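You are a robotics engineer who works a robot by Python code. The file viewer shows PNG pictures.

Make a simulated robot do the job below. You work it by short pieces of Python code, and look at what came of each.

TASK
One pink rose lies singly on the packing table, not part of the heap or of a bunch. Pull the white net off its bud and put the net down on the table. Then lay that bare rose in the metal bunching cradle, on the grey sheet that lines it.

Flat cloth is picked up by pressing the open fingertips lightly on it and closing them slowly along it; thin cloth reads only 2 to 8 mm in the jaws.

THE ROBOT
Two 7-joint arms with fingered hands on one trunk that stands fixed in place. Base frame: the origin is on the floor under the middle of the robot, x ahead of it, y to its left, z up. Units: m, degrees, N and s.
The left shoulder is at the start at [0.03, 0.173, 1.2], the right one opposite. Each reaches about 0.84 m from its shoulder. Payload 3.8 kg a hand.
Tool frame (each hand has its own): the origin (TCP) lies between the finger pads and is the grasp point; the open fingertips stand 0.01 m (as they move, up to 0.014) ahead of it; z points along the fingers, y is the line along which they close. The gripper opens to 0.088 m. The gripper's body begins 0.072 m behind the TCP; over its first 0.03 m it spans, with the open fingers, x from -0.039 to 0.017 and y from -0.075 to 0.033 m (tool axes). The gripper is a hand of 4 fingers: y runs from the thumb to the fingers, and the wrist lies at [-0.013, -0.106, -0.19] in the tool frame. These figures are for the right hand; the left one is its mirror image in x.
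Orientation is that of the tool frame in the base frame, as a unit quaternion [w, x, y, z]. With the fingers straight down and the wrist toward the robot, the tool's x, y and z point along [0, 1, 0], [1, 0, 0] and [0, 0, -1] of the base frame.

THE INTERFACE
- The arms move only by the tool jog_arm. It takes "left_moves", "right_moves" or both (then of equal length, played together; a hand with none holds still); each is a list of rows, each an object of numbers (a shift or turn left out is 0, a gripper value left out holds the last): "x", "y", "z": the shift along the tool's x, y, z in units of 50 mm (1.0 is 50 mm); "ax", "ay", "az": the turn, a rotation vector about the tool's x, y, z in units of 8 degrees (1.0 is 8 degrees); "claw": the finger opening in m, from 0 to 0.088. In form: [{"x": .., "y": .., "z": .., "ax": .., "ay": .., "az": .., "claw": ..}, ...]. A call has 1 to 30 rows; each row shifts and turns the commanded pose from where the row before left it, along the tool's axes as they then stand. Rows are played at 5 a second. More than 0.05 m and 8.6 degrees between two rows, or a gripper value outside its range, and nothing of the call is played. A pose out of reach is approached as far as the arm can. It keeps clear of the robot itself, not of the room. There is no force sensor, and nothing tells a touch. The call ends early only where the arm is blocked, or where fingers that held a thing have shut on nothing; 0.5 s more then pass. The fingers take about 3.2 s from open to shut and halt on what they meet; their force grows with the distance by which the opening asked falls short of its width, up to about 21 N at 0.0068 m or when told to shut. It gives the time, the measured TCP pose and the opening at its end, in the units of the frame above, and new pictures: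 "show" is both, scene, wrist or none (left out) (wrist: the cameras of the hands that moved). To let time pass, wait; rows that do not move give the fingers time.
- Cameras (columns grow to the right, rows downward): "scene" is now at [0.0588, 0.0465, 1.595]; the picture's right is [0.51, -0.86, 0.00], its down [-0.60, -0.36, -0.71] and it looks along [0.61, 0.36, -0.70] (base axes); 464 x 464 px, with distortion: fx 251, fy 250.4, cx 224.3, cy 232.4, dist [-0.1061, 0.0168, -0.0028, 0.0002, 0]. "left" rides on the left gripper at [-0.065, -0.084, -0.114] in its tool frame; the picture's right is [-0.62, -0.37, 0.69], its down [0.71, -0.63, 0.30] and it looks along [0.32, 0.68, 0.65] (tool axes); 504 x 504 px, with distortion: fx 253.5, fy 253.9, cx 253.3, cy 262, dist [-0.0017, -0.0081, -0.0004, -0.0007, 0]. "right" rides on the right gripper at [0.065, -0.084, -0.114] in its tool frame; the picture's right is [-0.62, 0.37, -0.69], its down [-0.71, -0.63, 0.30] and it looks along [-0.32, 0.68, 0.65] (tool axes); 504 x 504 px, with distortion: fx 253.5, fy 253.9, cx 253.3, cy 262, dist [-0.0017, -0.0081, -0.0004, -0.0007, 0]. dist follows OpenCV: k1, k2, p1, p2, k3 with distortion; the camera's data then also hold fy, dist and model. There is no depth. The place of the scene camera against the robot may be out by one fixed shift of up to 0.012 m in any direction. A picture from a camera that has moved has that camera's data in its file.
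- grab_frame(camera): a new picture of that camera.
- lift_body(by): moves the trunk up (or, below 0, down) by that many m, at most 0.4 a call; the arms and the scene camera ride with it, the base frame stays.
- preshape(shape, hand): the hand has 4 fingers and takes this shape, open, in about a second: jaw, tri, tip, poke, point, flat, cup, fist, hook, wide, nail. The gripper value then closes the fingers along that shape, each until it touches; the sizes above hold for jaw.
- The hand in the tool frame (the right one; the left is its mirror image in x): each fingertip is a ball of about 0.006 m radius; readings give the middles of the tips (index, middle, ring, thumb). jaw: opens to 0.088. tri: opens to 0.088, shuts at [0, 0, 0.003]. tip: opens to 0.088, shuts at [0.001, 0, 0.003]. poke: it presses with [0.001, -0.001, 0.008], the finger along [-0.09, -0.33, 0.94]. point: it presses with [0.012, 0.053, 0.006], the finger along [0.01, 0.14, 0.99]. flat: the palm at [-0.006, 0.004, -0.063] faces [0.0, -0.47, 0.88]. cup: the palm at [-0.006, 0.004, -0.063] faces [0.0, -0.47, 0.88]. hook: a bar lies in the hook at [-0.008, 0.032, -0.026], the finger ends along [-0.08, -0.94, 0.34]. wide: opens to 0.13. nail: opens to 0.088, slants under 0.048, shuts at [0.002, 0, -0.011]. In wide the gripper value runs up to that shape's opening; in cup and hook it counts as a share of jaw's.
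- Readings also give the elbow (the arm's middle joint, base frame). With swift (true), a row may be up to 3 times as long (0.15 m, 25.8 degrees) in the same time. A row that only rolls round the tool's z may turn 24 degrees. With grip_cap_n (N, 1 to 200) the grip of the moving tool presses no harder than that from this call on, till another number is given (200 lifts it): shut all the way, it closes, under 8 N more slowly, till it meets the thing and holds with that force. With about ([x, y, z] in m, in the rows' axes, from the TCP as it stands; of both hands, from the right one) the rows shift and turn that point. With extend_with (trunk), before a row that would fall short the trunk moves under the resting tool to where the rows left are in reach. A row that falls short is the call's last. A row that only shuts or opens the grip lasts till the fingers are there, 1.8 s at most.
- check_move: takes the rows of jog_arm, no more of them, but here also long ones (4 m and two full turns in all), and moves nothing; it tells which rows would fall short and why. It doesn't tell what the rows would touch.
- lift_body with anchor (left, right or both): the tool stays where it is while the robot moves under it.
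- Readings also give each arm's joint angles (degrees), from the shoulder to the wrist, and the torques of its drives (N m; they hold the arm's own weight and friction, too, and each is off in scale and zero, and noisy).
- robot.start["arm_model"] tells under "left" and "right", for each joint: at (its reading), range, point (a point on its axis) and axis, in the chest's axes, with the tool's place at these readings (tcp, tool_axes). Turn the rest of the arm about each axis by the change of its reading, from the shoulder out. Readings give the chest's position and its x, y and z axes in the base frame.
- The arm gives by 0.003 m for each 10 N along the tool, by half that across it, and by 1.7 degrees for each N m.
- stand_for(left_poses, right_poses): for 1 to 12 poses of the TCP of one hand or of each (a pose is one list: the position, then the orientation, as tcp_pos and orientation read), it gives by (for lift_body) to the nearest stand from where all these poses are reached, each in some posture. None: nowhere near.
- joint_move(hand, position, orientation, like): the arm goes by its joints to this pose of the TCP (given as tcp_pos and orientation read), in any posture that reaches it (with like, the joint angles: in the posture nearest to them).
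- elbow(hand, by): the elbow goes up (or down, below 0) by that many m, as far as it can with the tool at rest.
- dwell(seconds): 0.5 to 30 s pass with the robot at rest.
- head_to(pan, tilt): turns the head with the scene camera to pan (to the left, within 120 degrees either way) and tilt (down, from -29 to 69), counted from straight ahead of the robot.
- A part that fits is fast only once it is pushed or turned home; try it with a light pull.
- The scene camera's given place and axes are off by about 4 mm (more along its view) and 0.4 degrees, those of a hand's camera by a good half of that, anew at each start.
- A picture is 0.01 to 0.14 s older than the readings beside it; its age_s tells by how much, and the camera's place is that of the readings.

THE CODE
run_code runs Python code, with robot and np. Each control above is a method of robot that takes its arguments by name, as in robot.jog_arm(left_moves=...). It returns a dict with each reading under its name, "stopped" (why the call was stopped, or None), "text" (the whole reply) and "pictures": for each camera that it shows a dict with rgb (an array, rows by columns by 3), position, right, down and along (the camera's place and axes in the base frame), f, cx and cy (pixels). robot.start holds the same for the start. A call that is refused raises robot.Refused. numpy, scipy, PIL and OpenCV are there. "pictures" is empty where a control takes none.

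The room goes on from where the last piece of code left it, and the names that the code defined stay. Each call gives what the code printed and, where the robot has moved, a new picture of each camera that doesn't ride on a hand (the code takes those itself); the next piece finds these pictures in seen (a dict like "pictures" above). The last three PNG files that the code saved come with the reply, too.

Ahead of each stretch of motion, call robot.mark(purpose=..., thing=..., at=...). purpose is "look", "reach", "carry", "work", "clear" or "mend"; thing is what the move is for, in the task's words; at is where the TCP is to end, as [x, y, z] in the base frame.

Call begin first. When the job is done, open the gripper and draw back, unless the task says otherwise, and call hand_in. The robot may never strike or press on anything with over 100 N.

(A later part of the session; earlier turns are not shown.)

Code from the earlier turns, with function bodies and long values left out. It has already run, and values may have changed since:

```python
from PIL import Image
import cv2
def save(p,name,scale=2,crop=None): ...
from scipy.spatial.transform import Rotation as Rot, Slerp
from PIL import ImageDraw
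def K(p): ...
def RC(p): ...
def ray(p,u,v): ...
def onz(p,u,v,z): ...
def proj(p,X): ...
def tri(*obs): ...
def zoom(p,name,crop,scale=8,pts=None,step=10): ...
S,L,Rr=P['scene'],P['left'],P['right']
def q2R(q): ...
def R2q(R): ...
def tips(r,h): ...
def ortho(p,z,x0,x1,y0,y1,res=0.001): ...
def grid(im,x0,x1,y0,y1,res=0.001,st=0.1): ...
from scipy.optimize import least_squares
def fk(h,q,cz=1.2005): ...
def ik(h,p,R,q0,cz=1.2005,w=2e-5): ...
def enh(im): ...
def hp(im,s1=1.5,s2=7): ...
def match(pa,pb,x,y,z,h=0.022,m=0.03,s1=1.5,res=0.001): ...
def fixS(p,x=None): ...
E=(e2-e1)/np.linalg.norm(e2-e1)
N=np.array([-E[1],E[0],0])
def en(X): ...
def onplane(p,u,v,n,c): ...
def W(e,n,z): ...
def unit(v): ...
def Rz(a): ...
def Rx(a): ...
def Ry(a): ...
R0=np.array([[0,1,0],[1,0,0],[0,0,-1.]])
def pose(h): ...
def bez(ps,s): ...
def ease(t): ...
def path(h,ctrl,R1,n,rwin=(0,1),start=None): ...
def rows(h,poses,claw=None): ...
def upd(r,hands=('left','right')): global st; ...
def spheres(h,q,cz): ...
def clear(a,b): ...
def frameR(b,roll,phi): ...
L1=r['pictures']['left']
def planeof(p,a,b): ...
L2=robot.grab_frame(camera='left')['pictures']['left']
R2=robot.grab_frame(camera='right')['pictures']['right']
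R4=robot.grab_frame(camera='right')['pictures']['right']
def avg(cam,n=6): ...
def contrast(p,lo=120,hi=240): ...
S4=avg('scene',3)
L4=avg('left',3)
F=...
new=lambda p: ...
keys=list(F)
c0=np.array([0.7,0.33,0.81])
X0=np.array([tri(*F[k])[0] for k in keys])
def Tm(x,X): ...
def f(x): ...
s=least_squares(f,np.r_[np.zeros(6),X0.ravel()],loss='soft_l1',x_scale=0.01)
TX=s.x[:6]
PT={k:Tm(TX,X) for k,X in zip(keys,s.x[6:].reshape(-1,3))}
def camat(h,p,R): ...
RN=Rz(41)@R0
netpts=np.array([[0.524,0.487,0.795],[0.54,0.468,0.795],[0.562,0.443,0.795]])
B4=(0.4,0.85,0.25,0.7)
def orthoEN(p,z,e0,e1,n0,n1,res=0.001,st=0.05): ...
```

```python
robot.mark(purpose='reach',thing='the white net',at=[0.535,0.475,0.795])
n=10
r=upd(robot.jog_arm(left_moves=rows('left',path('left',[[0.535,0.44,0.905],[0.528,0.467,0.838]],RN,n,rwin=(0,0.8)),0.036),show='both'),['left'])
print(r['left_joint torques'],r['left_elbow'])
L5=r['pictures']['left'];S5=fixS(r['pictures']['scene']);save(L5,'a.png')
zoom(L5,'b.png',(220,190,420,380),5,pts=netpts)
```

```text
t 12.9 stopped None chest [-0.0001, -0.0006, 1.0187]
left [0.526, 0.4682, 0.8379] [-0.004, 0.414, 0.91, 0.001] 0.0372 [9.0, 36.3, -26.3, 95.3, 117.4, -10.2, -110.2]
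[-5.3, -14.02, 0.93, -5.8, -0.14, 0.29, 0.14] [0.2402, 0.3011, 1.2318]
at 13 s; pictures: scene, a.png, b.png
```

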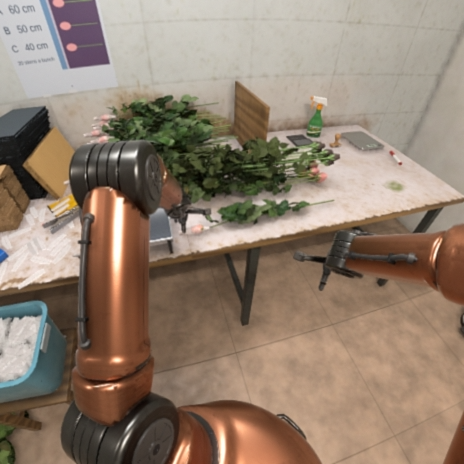

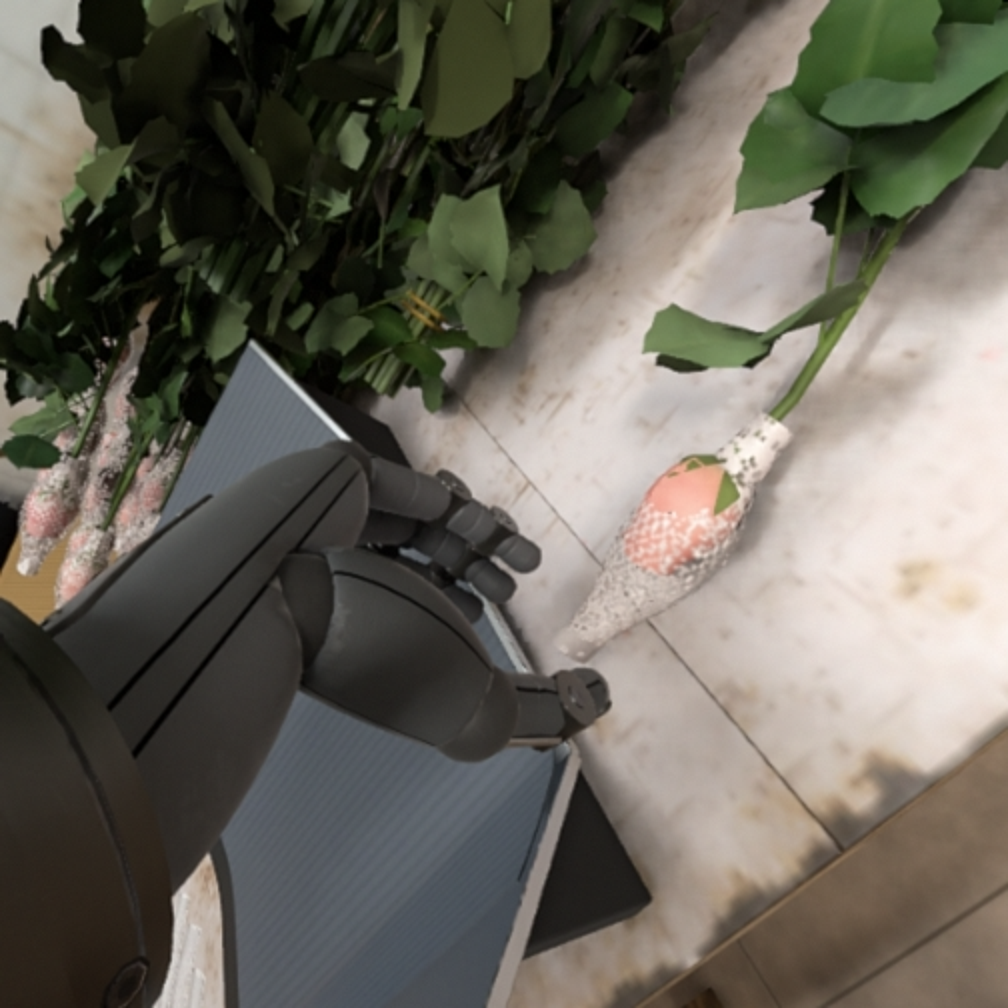

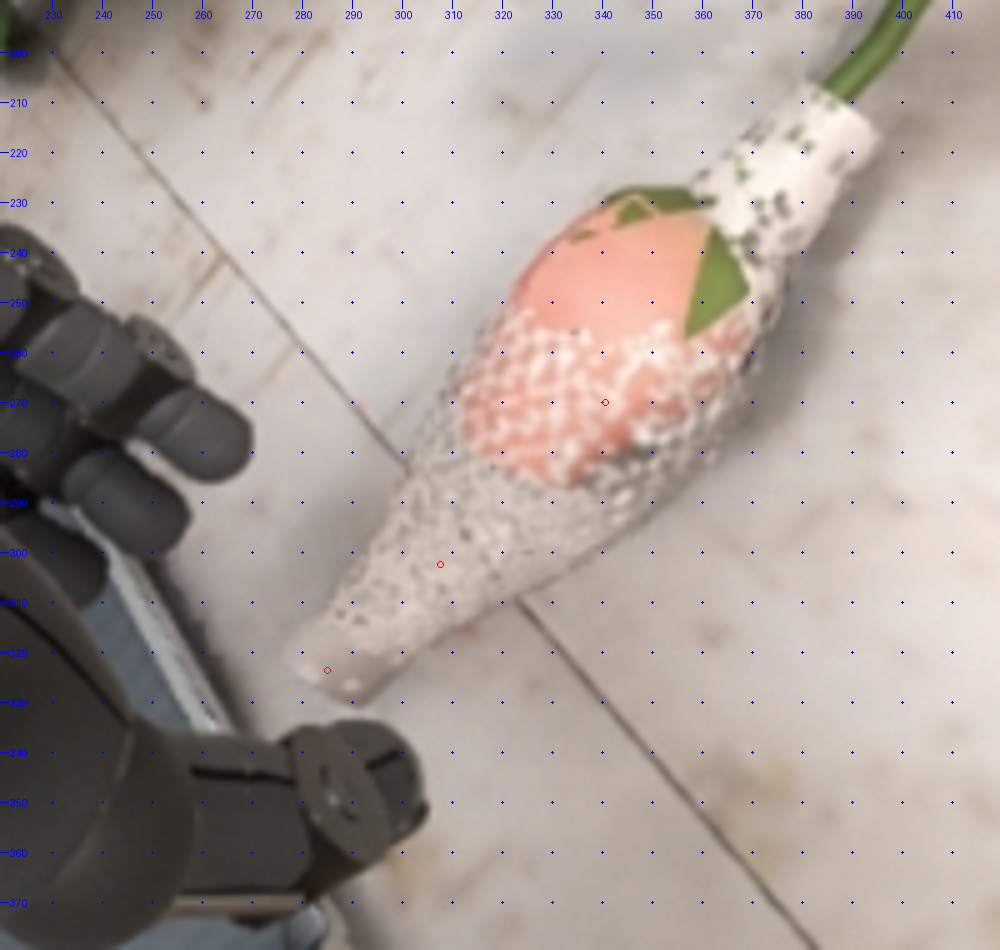

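```python
print('net base',tri((L5,388,213),(L4,307,323)))
print('net tip',tri((L5,285,325),(S4,178.3,232.3)))
print('bud',tri((L5,341,257),(S4,197.3,228.5)))
print('sepal',tri((L5,361,234),(L4,287.5,329.5)))
print('leaf2',tri((L5,367,107),(L4,293,262)))
print('sprig',tri((L5,321.5,176),(L4,259.5,295.5)))
print('sprig top',tri((L5,336,152),(L4,277,280)))
print('sprig near leaflet tip',tri((L5,432,141),(L4,315,298)))
print('j1',tri((L5,411,171),(L4,323,303)))
print('nearlow',tri((L5,440,108),(L4,323,281)))
for z in (0.79,0.795,0.8): print(z,onz(L5,285,325,z),onz(L5,300,310,z),onz(L5,340,268,z),onz(L5,388,213,z))
zoom(L5,'a.png',(300,40,504,250),5)
print(en(onplane(L5,262,332,E,0.0)),en(onplane(L5,245,303,E,0.0)),en(onz(L5,325,451,0.78)))
```

```text
net base (array([0.5958, 0.4109, 0.7973]), [0.0001, 0.0001])
net tip (array([0.5235, 0.4918, 0.7907]), [0.0012, 0.0012])
bud (array([0.5732, 0.4461, 0.7906]), [0.0008, 0.0008])
sepal (array([0.5822, 0.4254, 0.8047]), [0.0009, 0.0009])
leaf2 (array([0.6382, 0.4054, 0.8435]), [0.0004, 0.0004])
sprig (array([0.5989, 0.428 , 0.8493]), [0.0001, 0.0001])
sprig top (array([0.6208, 0.4253, 0.8397]), [0.0004, 0.0004])
sprig near leaflet tip (array([0.6123, 0.3799, 0.8262]), [0.0009, 0.0009])
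j1 (array([0.6176, 0.3955, 0.8015]), [0.0004, 0.0004])
nearlow (array([0.6273, 0.3747, 0.8293]), [0.001, 0.001])
0.79 [0.5234 0.4909 0.79  ] [0.5353 0.4777 0.79  ] [0.5653 0.4461 0.79  ] [0.5998 0.4131 0.79  ]
0.795 [0.5229 0.487  0.795 ] [0.5344 0.4742 0.795 ] [0.5636 0.4435 0.795 ] [0.597  0.4115 0.795 ]
0.8 [0.5224 0.483  0.8   ] [0.5336 0.4707 0.8   ] [0.5618 0.4409 0.8   ] [0.5942 0.41   0.8   ]
[0.     0.735  0.7815] [-0.      0.7721  0.7825] [-0.0038  0.6402  0.78  ]
at 13 s; pictures: a.png
```

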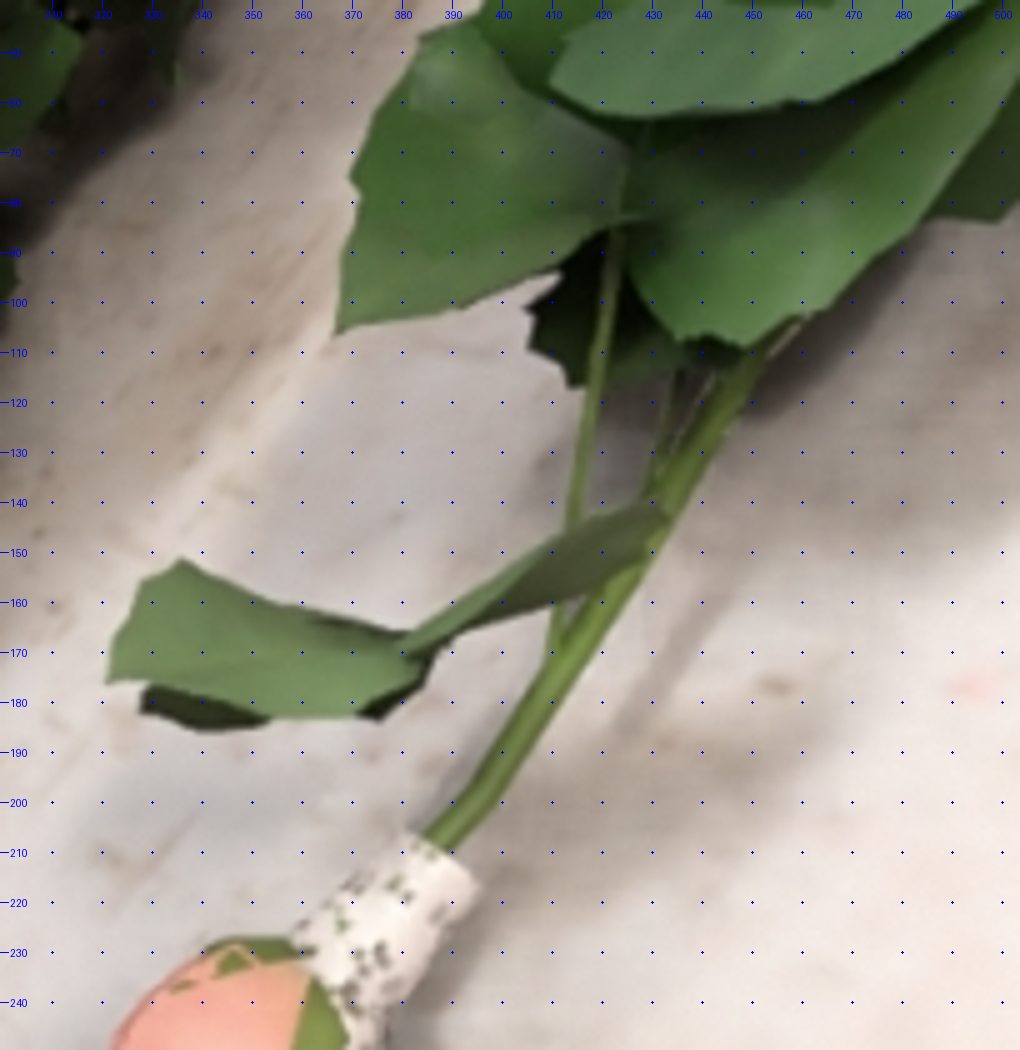

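```python
RN=Rz(43.5)@R0;pN=np.array([0.5338,0.4768,0.796])
robot.mark(purpose='reach',thing='the white net',at=pN.tolist())
n=7
r=upd(robot.jog_arm(left_moves=rows('left',path('left',[pN+[0,0,0.02],pN],RN,n),0.036)+[{'claw':0.0}],grip_cap_n=10,show='both'),['left'])
print(r['left_joint torques'],r['left_fingertips'])
L6=r['pictures']['left'];save(L6,'a.png')
zoom(L6,'b.png',(200,170,420,380),5)
```

```text
t 16.6 stopped None chest [-0.0002, -0.0006, 1.0187]
left [0.5329, 0.4768, 0.7962] [-0.001, 0.393, 0.919, 0.001] 0.0156 [7.4, 44.6, -32.7, 91.7, 116.2, -5.0, -102.0]
[-5.08, -14.71, 0.25, -5.62, -0.03, 0.17, 0.11] [[-0.0049, 0.0148, 0.0028], [0.0094, 0.0095, 0.0027], [0.0226, 0.0062, 0.0004], [-0.0002, -0.0163, 0.0023]]
at 17 s; pictures: scene, a.png, b.png
```

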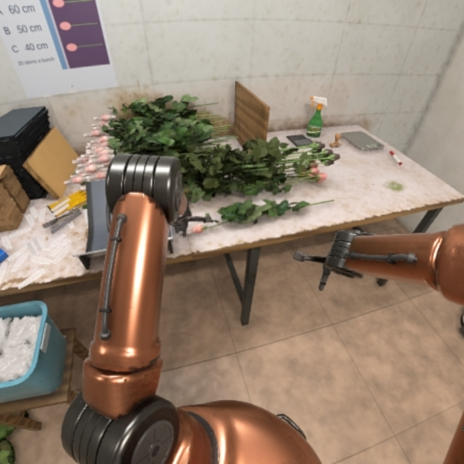

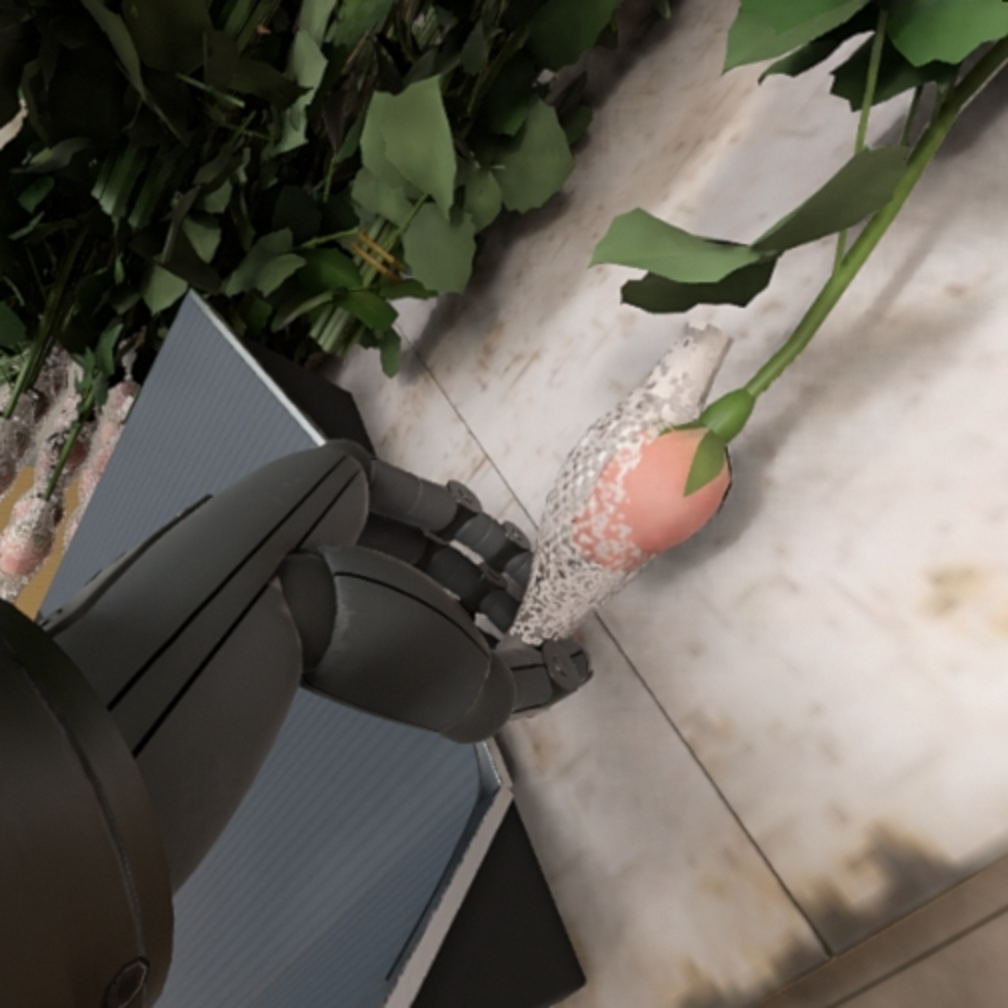

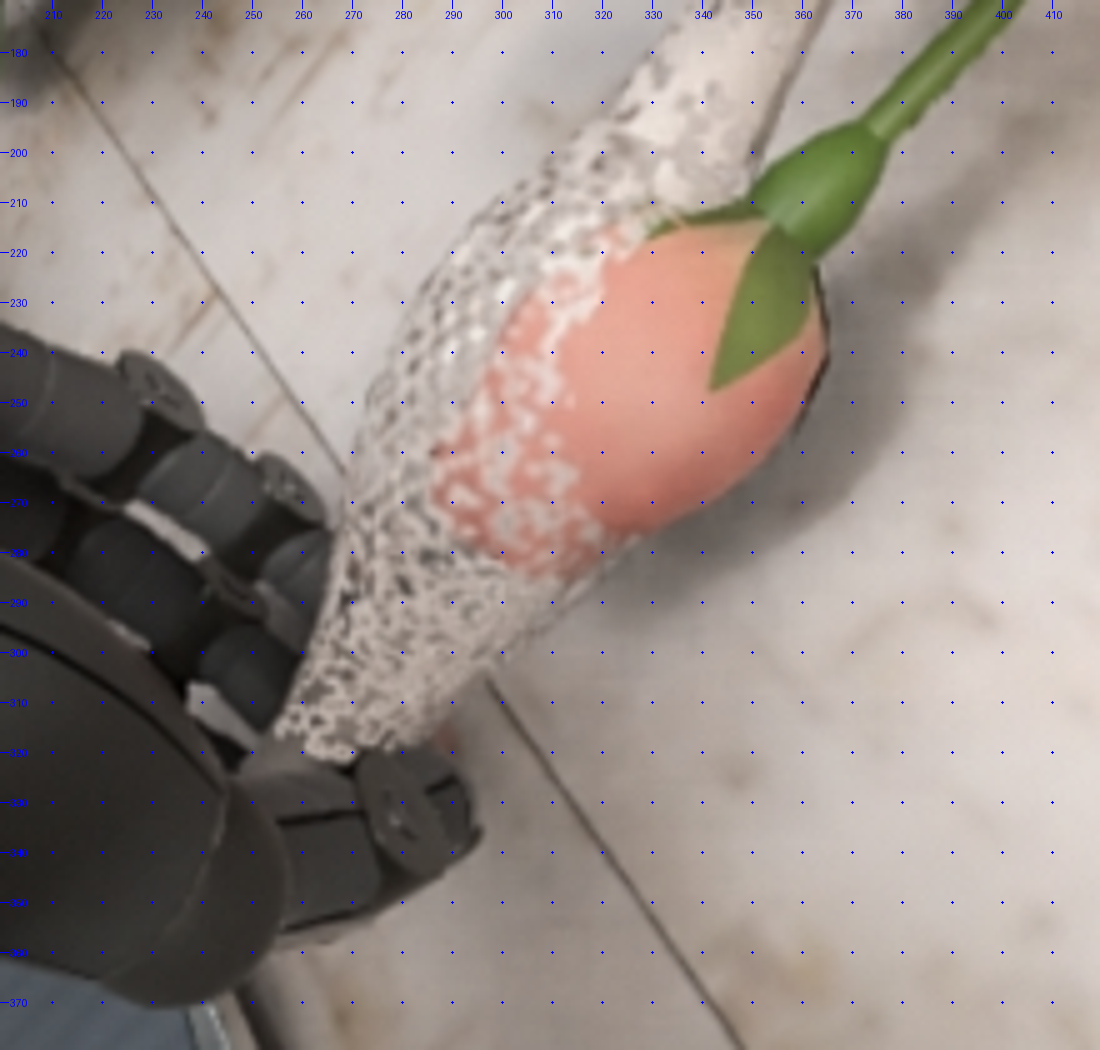

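```python
b=unit([-0.66,0.75,0]);p0=pose('left')[0];pE=p0+0.115*b+[0,0,0.025]
robot.mark(purpose='work',thing='the white net',at=pE.tolist())
n=12
r=upd(robot.jog_arm(left_moves=rows('left',path('left',[p0+0.05*b+[0,0,0.008],pE],RN,n)),show='both'),['left'])
print(r['left_joint torques'],r['left_fingertips'])
L7=r['pictures']['left'];save(L7,'a.png')
zoom(L7,'b.png',(200,130,420,380),4)
```

```text
t 19.8 stopped None chest [0.0001, 0.0007, 1.0207]
left [0.4585, 0.5623, 0.8208] [-0.001, 0.393, 0.919, 0.001] 0.0127 [31.6, 33.1, -14.5, 94.7, 110.3, -5.7, -114.6]
[-4.27, -14.82, 1.74, -5.84, 0.06, 0.33, 0.09] [[-0.0048, 0.0128, 0.0028], [0.0086, 0.009, 0.0041], [0.0227, 0.0055, 0.0002], [-0.0007, -0.0137, 0.0023]]
at 20 s; pictures: scene, a.png, b.png
```

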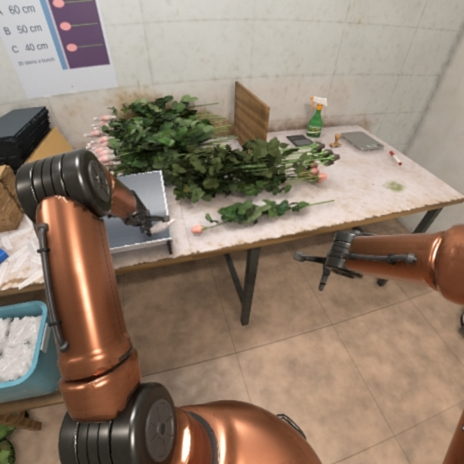

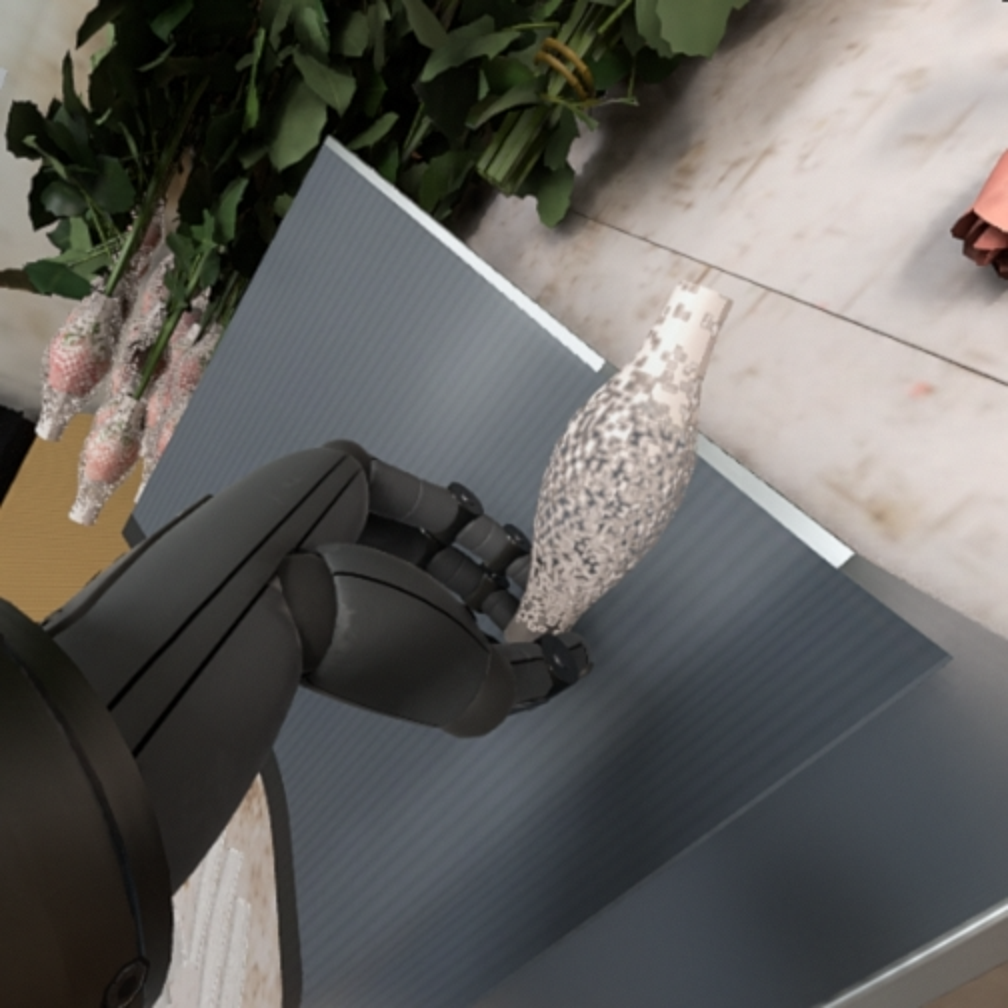

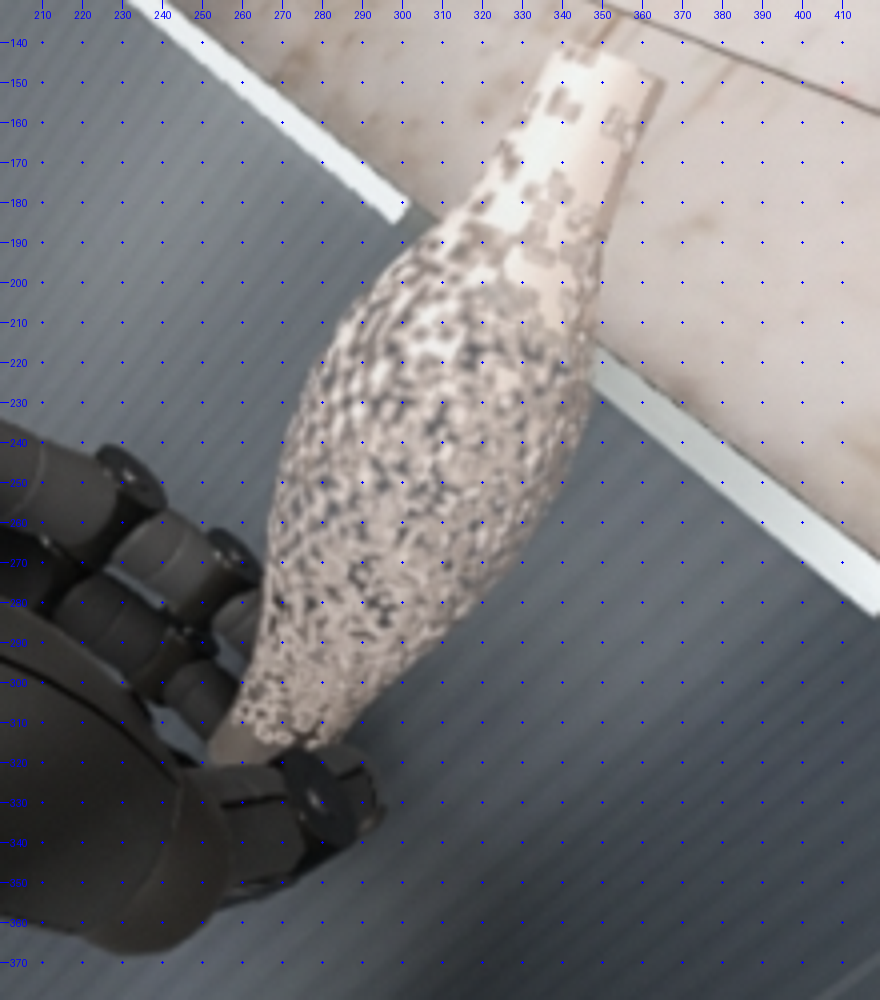

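```python
p0,Ra=pose('left');o,d=ray(L7,352,145)
bq=(o-p0)@d;ts=[-bq+sg*np.sqrt(max(bq*bq-((o-p0)@(o-p0)-0.1**2),0)) for sg in (-1,1)]
print([Ra.T@(o+t*d-p0) for t in ts],Ra.T@(onz(L7,352,145,p0[2])-p0))
pP=W(-0.368,0.695,0.800);RP=Rz(43.5+43)@R0
ps=path('left',[W(-0.25,0.77,0.86),W(-0.38,0.73,0.87),pP+[0,0,0.03],pP],RP,17,rwin=(0.15,0.85))
rw=rows('left',ps);c=robot.check_move(left_moves=rw)['text'];print(c)
if c.startswith('every'):
    robot.mark(purpose='carry',thing='the white net',at=pP.tolist())
    r=upd(robot.jog_arm(left_moves=rw,grip_cap_n=6,show='both'),['left'])
    print(r['left_joint torques'],r['left_fingertips'])
    L8=r['pictures']['left'];save(L8,'a.png')
```

```text
[array([-0.086 , -0.0123, -0.0495]), array([-0.0961,  0.0209, -0.0182])] [-0.1018  0.04   -0.0002]
every row is in reach
left fingertips at the last pose, as now bent (base frame): [[0.233, 0.767, 0.796], [0.219, 0.764, 0.795], [0.204, 0.761, 0.799], [0.227, 0.741, 0.797]]
t 23.5 stopped None chest [0.0001, 0.0008, 1.0207]
left [0.2285, 0.7543, 0.7998] [0.001, 0.033, 0.999, -0.004] 0.0122 [66.1, 35.1, -4.2, 83.1, 117.8, -15.0, -108.1]
[-1.73, -17.08, 1.57, -6.39, -0.15, 0.28, 0.13] [[-0.006, 0.0127, 0.0028], [0.0086, 0.009, 0.0041], [0.0227, 0.0055, 0.0002], [-0.0007, -0.0148, 0.0035]]
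at 24 s; pictures: scene, a.png
```

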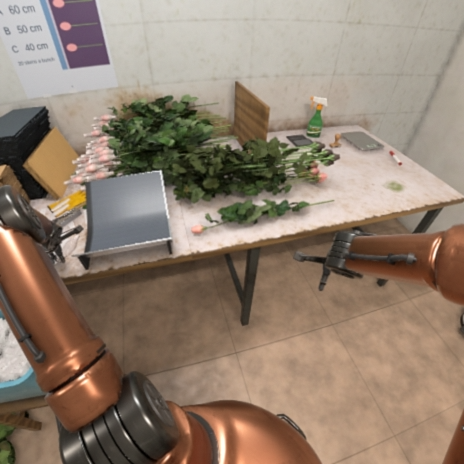

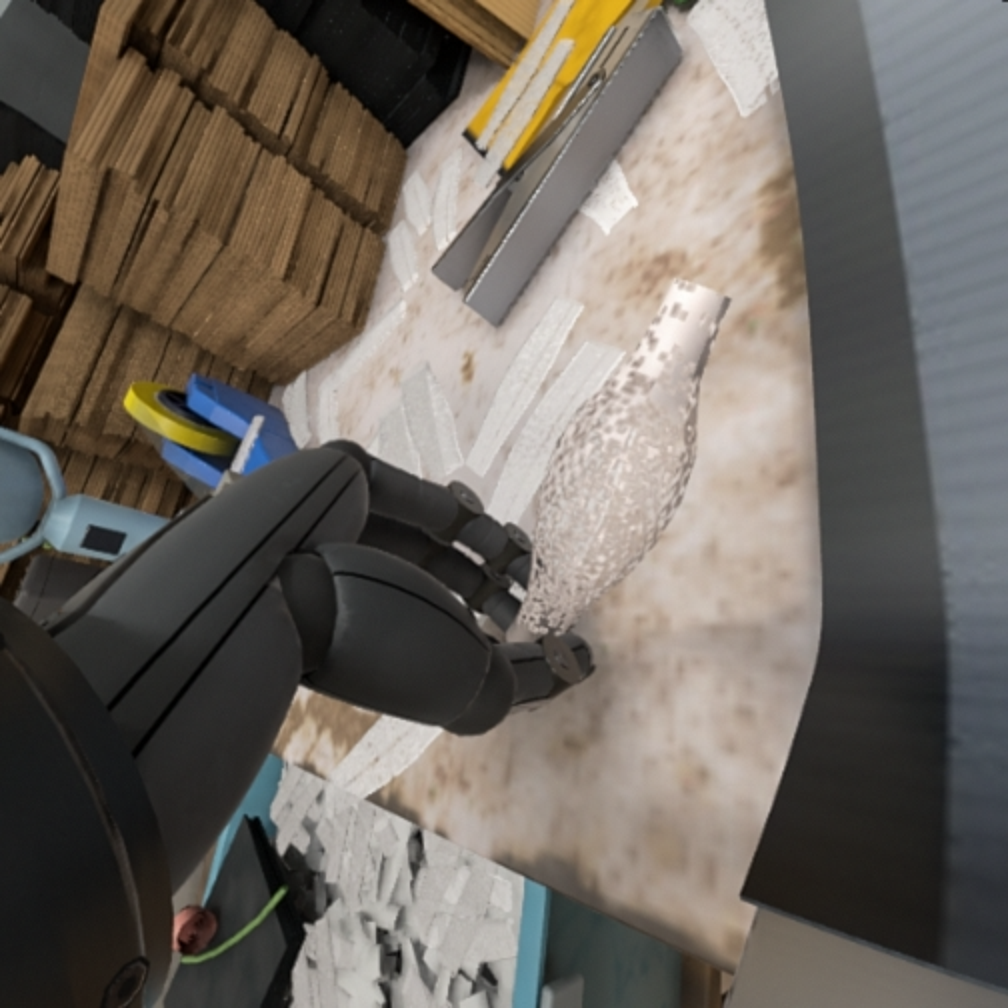

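```python
pP=W(-0.364,0.697,0.792)
robot.mark(purpose='carry',thing='the white net',at=pP.tolist())
r=upd(robot.jog_arm(left_moves=rows('left',path('left',[pP],Rz(84)@R0,3))),['left'])
pU=W(-0.345,0.715,0.875)
robot.mark(purpose='clear',thing='the white net',at=pU.tolist())
r=upd(robot.jog_arm(left_moves=[{'claw':0.036}]+rows('left',path('left',[pP+[0,0,0.06],pU],None,6)),show='both'),['left'])
L9=r['pictures']['left'];save(L9,'a.png');S9=fixS(r['pictures']['scene']);zoom(S9,'b.png',(30,200,110,280),10)
```

```text
t 24.5 stopped None chest [-0.0, 0.0006, 1.0207]
left [0.2298, 0.7519, 0.7925] [-0.002, 0.049, 0.999, -0.001] 0.0125 [64.1, 35.6, -7.1, 84.3, 114.8, -12.4, -105.3]
t 27.1 stopped None chest [-0.0, 0.0007, 1.0207]
left [0.2579, 0.7504, 0.8742] [-0.002, 0.053, 0.999, -0.001] 0.0364 [69.2, 28.3, 7.0, 81.1, 124.4, -25.6, -119.9]
at 27 s; pictures: scene, a.png, b.png
```

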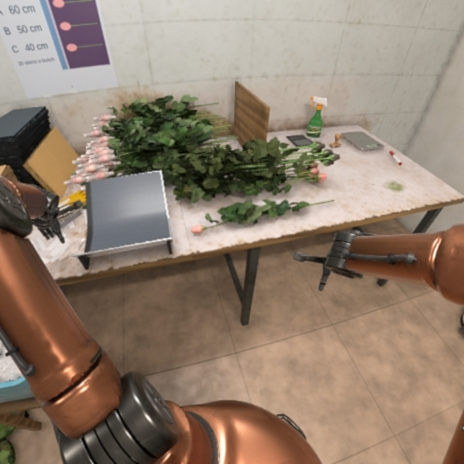

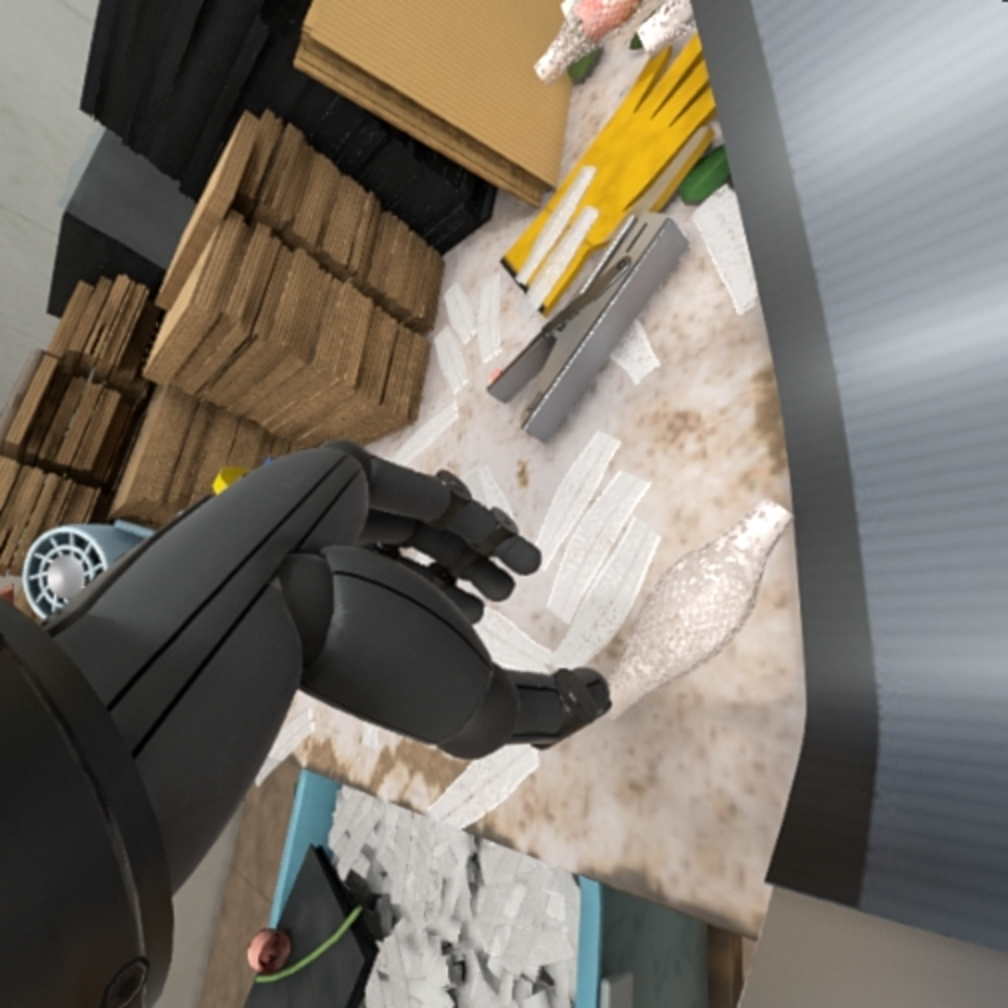

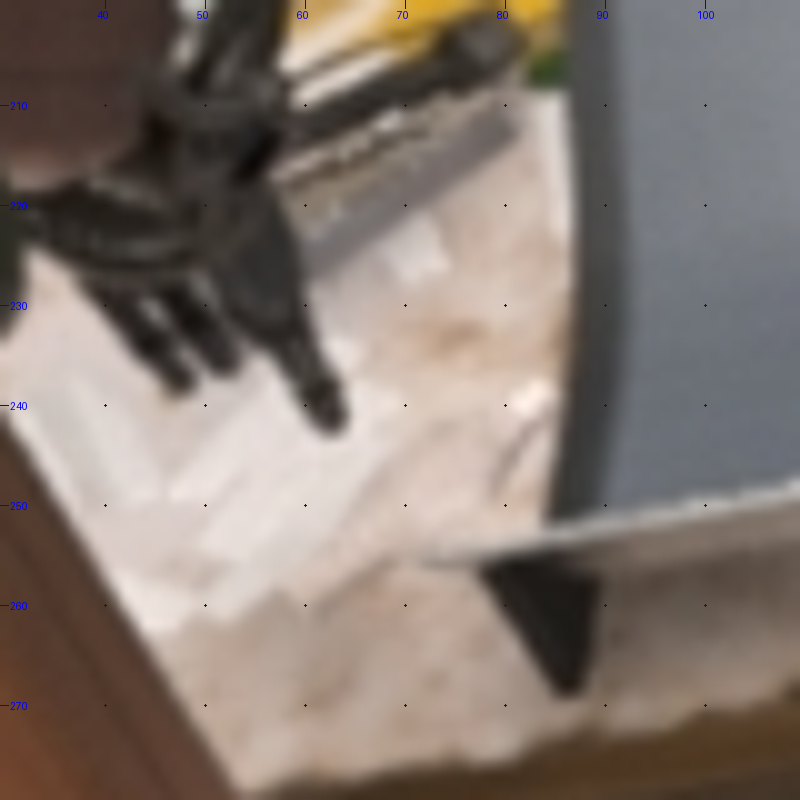

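```python
X,e_=tri((L9,387,256),(S9,82.7,239.3));print('net end',en(X),e_)
for z in (0.79,0.796): print(z,en(onz(L9,388,254,z)),en(onz(L9,348,305,z)),en(onz(L9,303,352,z)))
print('cradle left edge',[en(onz(L9,u,v,0.784)) for u,v in [(396,255),(401,310),(402,355)]],[en(onz(L9,u,v,0.785)) for u,v in [(430,255),(436,310),(439,355)]])
print('cradle left edge L8',[en(onz(L8,u,v,0.784)) for u,v in [(408,200),(411,310),(468,200),(472,310)]])
print('right',[en(onz(L7,u,v,0.784)) for u,v in [(302,181),(427,278),(420,284)]])
# visual hull of the rose, in its present place
es=np.arange(0.05,0.52,0.003);ns=np.arange(0.65,0.81,0.002);zs=np.arange(0.781,0.89,0.002)
Ee,Nn,Zz=np.meshgrid(es,ns,zs,indexing='ij');V=(Ee[...,None]*E+Nn[...,None]*N+Zz[...,None]*np.array([0,0,1.])).reshape(-1,3)
Vold=Rot.from_rotvec(TX[3:]).inv().apply(V-c0-TX[:3])+c0
def fproj(p,Wp):
    c=(Wp-p['position'])@RC(p).T;x=c[:,0]/c[:,2];y=c[:,1]/c[:,2];r2=x*x+y*y;k1,k2,p1,p2,k3=p['dist'];f=1+k1*r2+k2*r2*r2
    u=p['f']*(x*f+2*p1*x*y+p2*(r2+2*x*x))+p['cx'];v=p['fy']*(y*f+p1*(r2+2*y*y)+2*p2*x*y)+p['cy'];u[(c[:,2]<=0)|(r2>2.6)]=-5;return u,v
occ=np.ones(len(V),bool)
for p,Wp in [(L,Vold),(L1,Vold),(L2,Vold),(Rr,Vold),(R2,Vold),(L4,V),(L5,V),(L6,V),(R4,V),(S9,V)]:
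    g=p['rgb'].astype(int);m=((g[...,1]>g[...,0]+1)|(g.max(2)<75)).astype('u1');m=cv2.dilate(m,np.ones((3,3),'u1'))
    u,v=fproj(p,Wp);u=u.round().astype(int);v=v.round().astype(int);ok=(u>=0)&(v>=0)&(u<m.shape[1])&(v<m.shape[0])
    occ[ok]&=m[v[ok],u[ok]]>0
O=occ.reshape(Ee.shape)
tiles=[]
for e in np.arange(0.12,0.475,0.015):
    i=np.abs(es-e).argmin();t=Image.fromarray((O[i].T[::-1]*200).astype('u1')).resize((240,165),0).convert('RGB');d=ImageDraw.Draw(t);d.text((2,2),'e=%.3f'%e,fill='yellow');d.rectangle([0,0,239,164],outline='blue')
    for n_ in (0.68,0.70,0.72,0.74,0.76,0.78): x=(n_-0.65)*1500;d.line([x,158,x,164],fill='red');d.text((x-8,146),'%d'%round(n_*100),fill='red')
    for z in (0.8,0.82,0.84,0.86): y=(0.89-z)*1500;d.line([0,y,6,y],fill='red');d.text((8,y-5),'%d'%round(z*100),fill='red')
    tiles.append(np.array(t))
Image.fromarray(np.vstack([np.hstack(tiles[i:i+4]) for i in range(0,24,4)])).save('a.png')
def moved(p):
    q=dict(p);M=Rot.from_rotvec(TX[3:]).as_matrix();q['position']=Tm(TX,np.array(p['position']))
    for k in ('right','down','along'): q[k]=M@p[k]
    return q
Image.fromarray(np.vstack([np.array(orthoEN(p,0.82,0.05,0.55,0.65,0.81,0.0005,0.02)) for p in (moved(L1),moved(L2),L4,moved(Rr))])).save('b.png')
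```

```text
net end [-0.3012  0.7677  0.7954] [0.0017, 0.0017]
0.79 [-0.3003  0.7718  0.79  ] [-0.3336  0.7336  0.79  ] [-0.3757  0.6942  0.79  ]
0.796 [-0.2986  0.7693  0.796 ] [-0.3309  0.7323  0.796 ] [-0.3716  0.6941  0.796 ]
cradle left edge [array([-0.2963,  0.7722,  0.784 ]), array([-0.2965,  0.7291,  0.784 ]), array([-0.2984,  0.698 ,  0.784 ])] [array([-0.2741,  0.7674,  0.785 ]), array([-0.275 ,  0.7281,  0.785 ]), array([-0.2766,  0.6996,  0.785 ])]
cradle left edge L8 [array([-0.2949,  0.7555,  0.784 ]), array([-0.2966,  0.6998,  0.784 ]), array([-0.2718,  0.7478,  0.784 ]), array([-0.2755,  0.6998,  0.784 ])]
right [array([0.0035, 0.8177, 0.784 ]), array([0.0022, 0.6888, 0.784 ]), array([-0.0024,  0.6888,  0.784 ])]
code28:17: RuntimeWarning: invalid value encountered in cast
  u,v=fproj(p,Wp);u=u.round().astype(int);v=v.round().astype(int);ok=(u>=0)&(v>=0)&(u<m.shape[1])&(v<m.shape[0])
at 27 s; pictures: a.png, b.png
```

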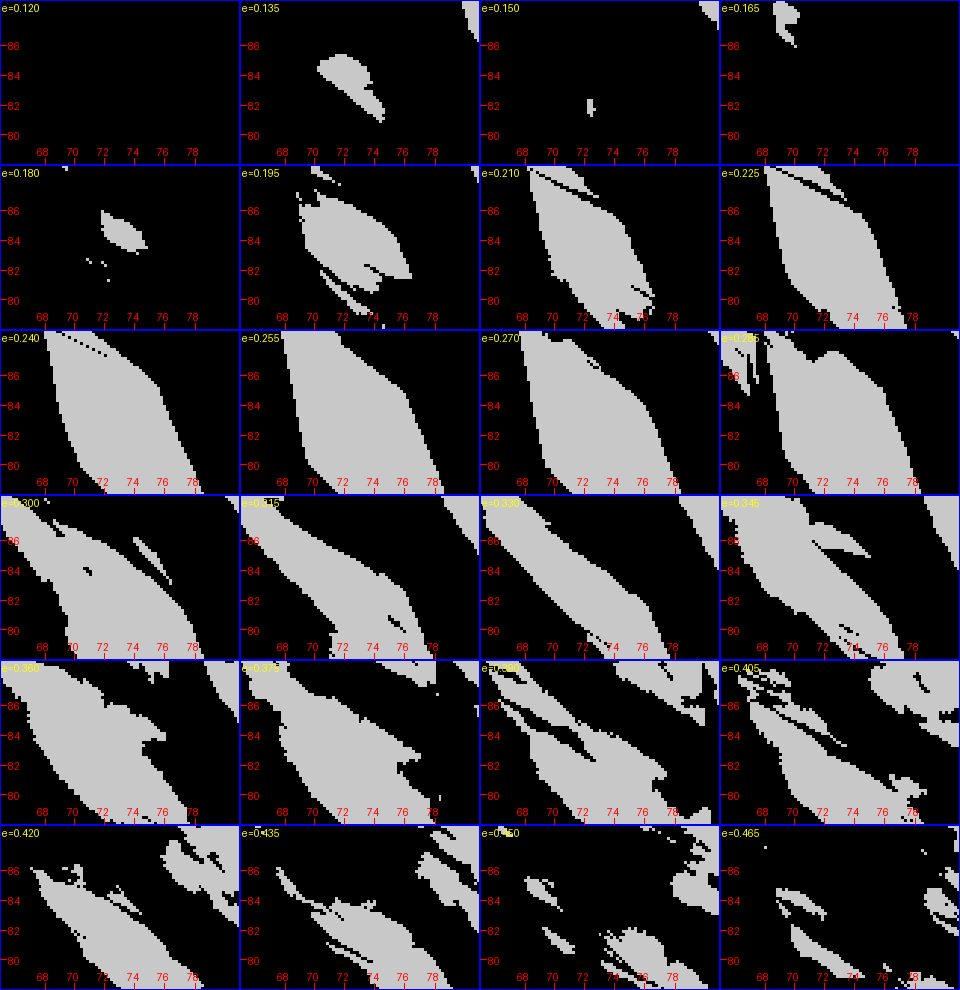

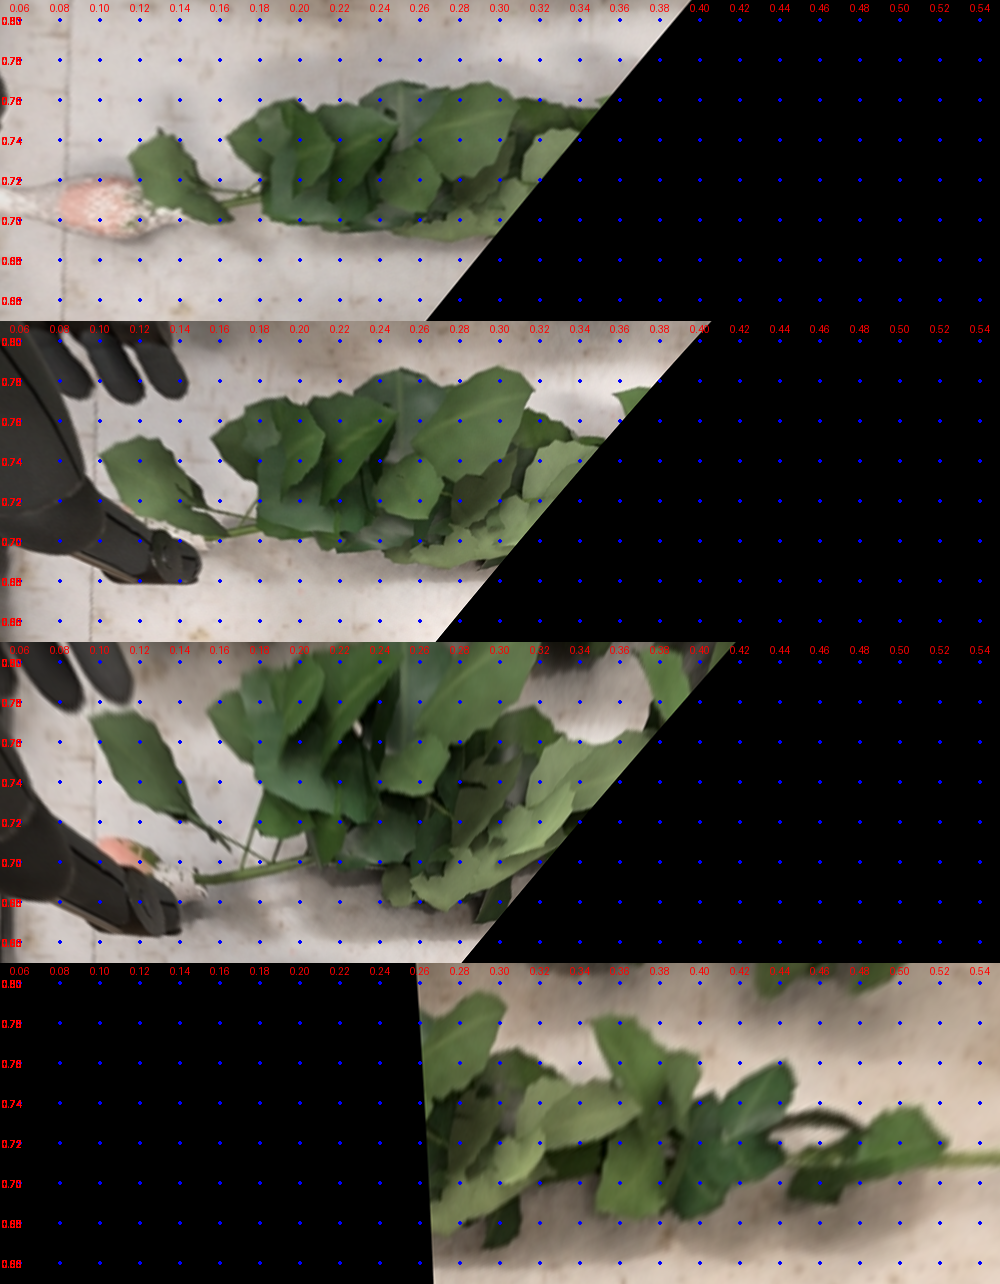

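```python
RG=Rz(47)@R0@Rx(-8);pG=W(0.278,0.731,0.818);pH=pG-0.085*RG[:,2]
rw=rows('left',path('left',[W(-0.25,0.74,0.93),W(0.2,0.72,0.95),pH],RG,20,rwin=(0,0.8)))
c=robot.check_move(left_moves=rw)['text'];print(c)
print(ik('left',pG,RG,np.array([-9.4,45.4,-33.2,79.1,140.7,-32.9,-108.9]),1.02))
if c.startswith('every'):
    robot.mark(purpose='reach',thing='the bare rose',at=pG.tolist())
    r=upd(robot.preshape(shape='wide',hand='left'),['left'])
    rw=rows('left',path('left',[W(-0.25,0.74,0.93),W(0.2,0.72,0.95),pH],RG,20,rwin=(0,0.8)),0.11)
    r=upd(robot.jog_arm(left_moves=rw,show='both'),['left'])
    print(r['left_joint torques'],r['left_fingertips'],r['left_elbow'])
    L10=r['pictures']['left'];save(L10,'a.png');orthoEN(L10,0.82,0.05,0.55,0.65,0.81,0.0005,0.02).save('b.png')
```

```text
Traceback (most recent call last):
  File "code29", line 3, in <module>
    rw=rows('left',path('left',[W(-0.25,0.74,0.93),W(0.2,0.72,0.95),pH],RG,20,rwin=(0,0.8)))
  File "code9", line 32, in rows
    assert np.linalg.norm(d)<=1 and np.linalg.norm(w)<=1.07,(i,d,w)
           ^^^^^^^^^^^^^^^^^^^^^^^^^^^^^^^^^^^^^^^^^^^^^^^^
AssertionError: (8, array([-0.995 , -0.361 , -0.1054]), array([-0.0847, -0.0294,  0.3942]))
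at 27 s; pictures: none, as the robot has not moved
```

```python
ctrl=[W(-0.18,0.74,0.94),W(0.14,0.72,0.95),pH]
rw=rows('left',path('left',ctrl,RG,20,rwin=(0,0.8)))
c=robot.check_move(left_moves=rw)['text'];print(c)
print(ik('left',pG,RG,np.array([-9.4,45.4,-33.2,79.1,140.7,-32.9,-108.9]),1.02))
if c.startswith('every'):
    robot.mark(purpose='reach',thing='the bare rose',at=pG.tolist())
    r=upd(robot.preshape(shape='wide',hand='left'),['left'])
    rw=rows('left',path('left',ctrl,RG,20,rwin=(0,0.8)),0.11)
    r=upd(robot.jog_arm(left_moves=rw,show='both'),['left'])
    print(r['left_joint torques'],r['left_fingertips'],r['left_elbow'])
    L10=r['pictures']['left'];save(L10,'a.png');orthoEN(L10,0.82,0.05,0.55,0.65,0.81,0.0005,0.02).save('b.png')
```

```text
every row is in reach
left fingertips at the last pose, as now bent (base frame): [[0.724, 0.33, 0.902], [0.714, 0.342, 0.902], [0.704, 0.35, 0.905], [0.688, 0.299, 0.895]]
(array([  -6.2366,   68.8093,  -32.0132,   52.5598,  139.7488,  -31.8309,
       -106.2835]), np.float64(9.715591889284077e-06))
t 28.0 stopped None chest [-0.0, 0.0007, 1.0207]
left [0.2578, 0.7504, 0.8739] [-0.002, 0.053, 0.999, -0.001] 0.1276 [69.2, 28.3, 7.0, 81.1, 124.4, -25.5, -119.8]
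t 32.6 stopped None chest [0.0001, 0.0006, 1.0208]
left [0.7041, 0.3171, 0.9024] [0.029, 0.367, 0.928, 0.065] 0.1109 [9.4, 56.5, 13.4, 56.4, 98.6, -53.2, -98.6]
[-6.66, -17.64, 3.55, -6.23, -0.37, 0.15, 0.09] [[-0.0046, 0.0599, -0.0047], [0.01, 0.0593, -0.0024], [0.0228, 0.0617, -0.0062], [-0.0009, -0.0606, -0.005]] [0.3175, 0.2612, 1.1449]
at 33 s; pictures: scene, a.png, b.png
```

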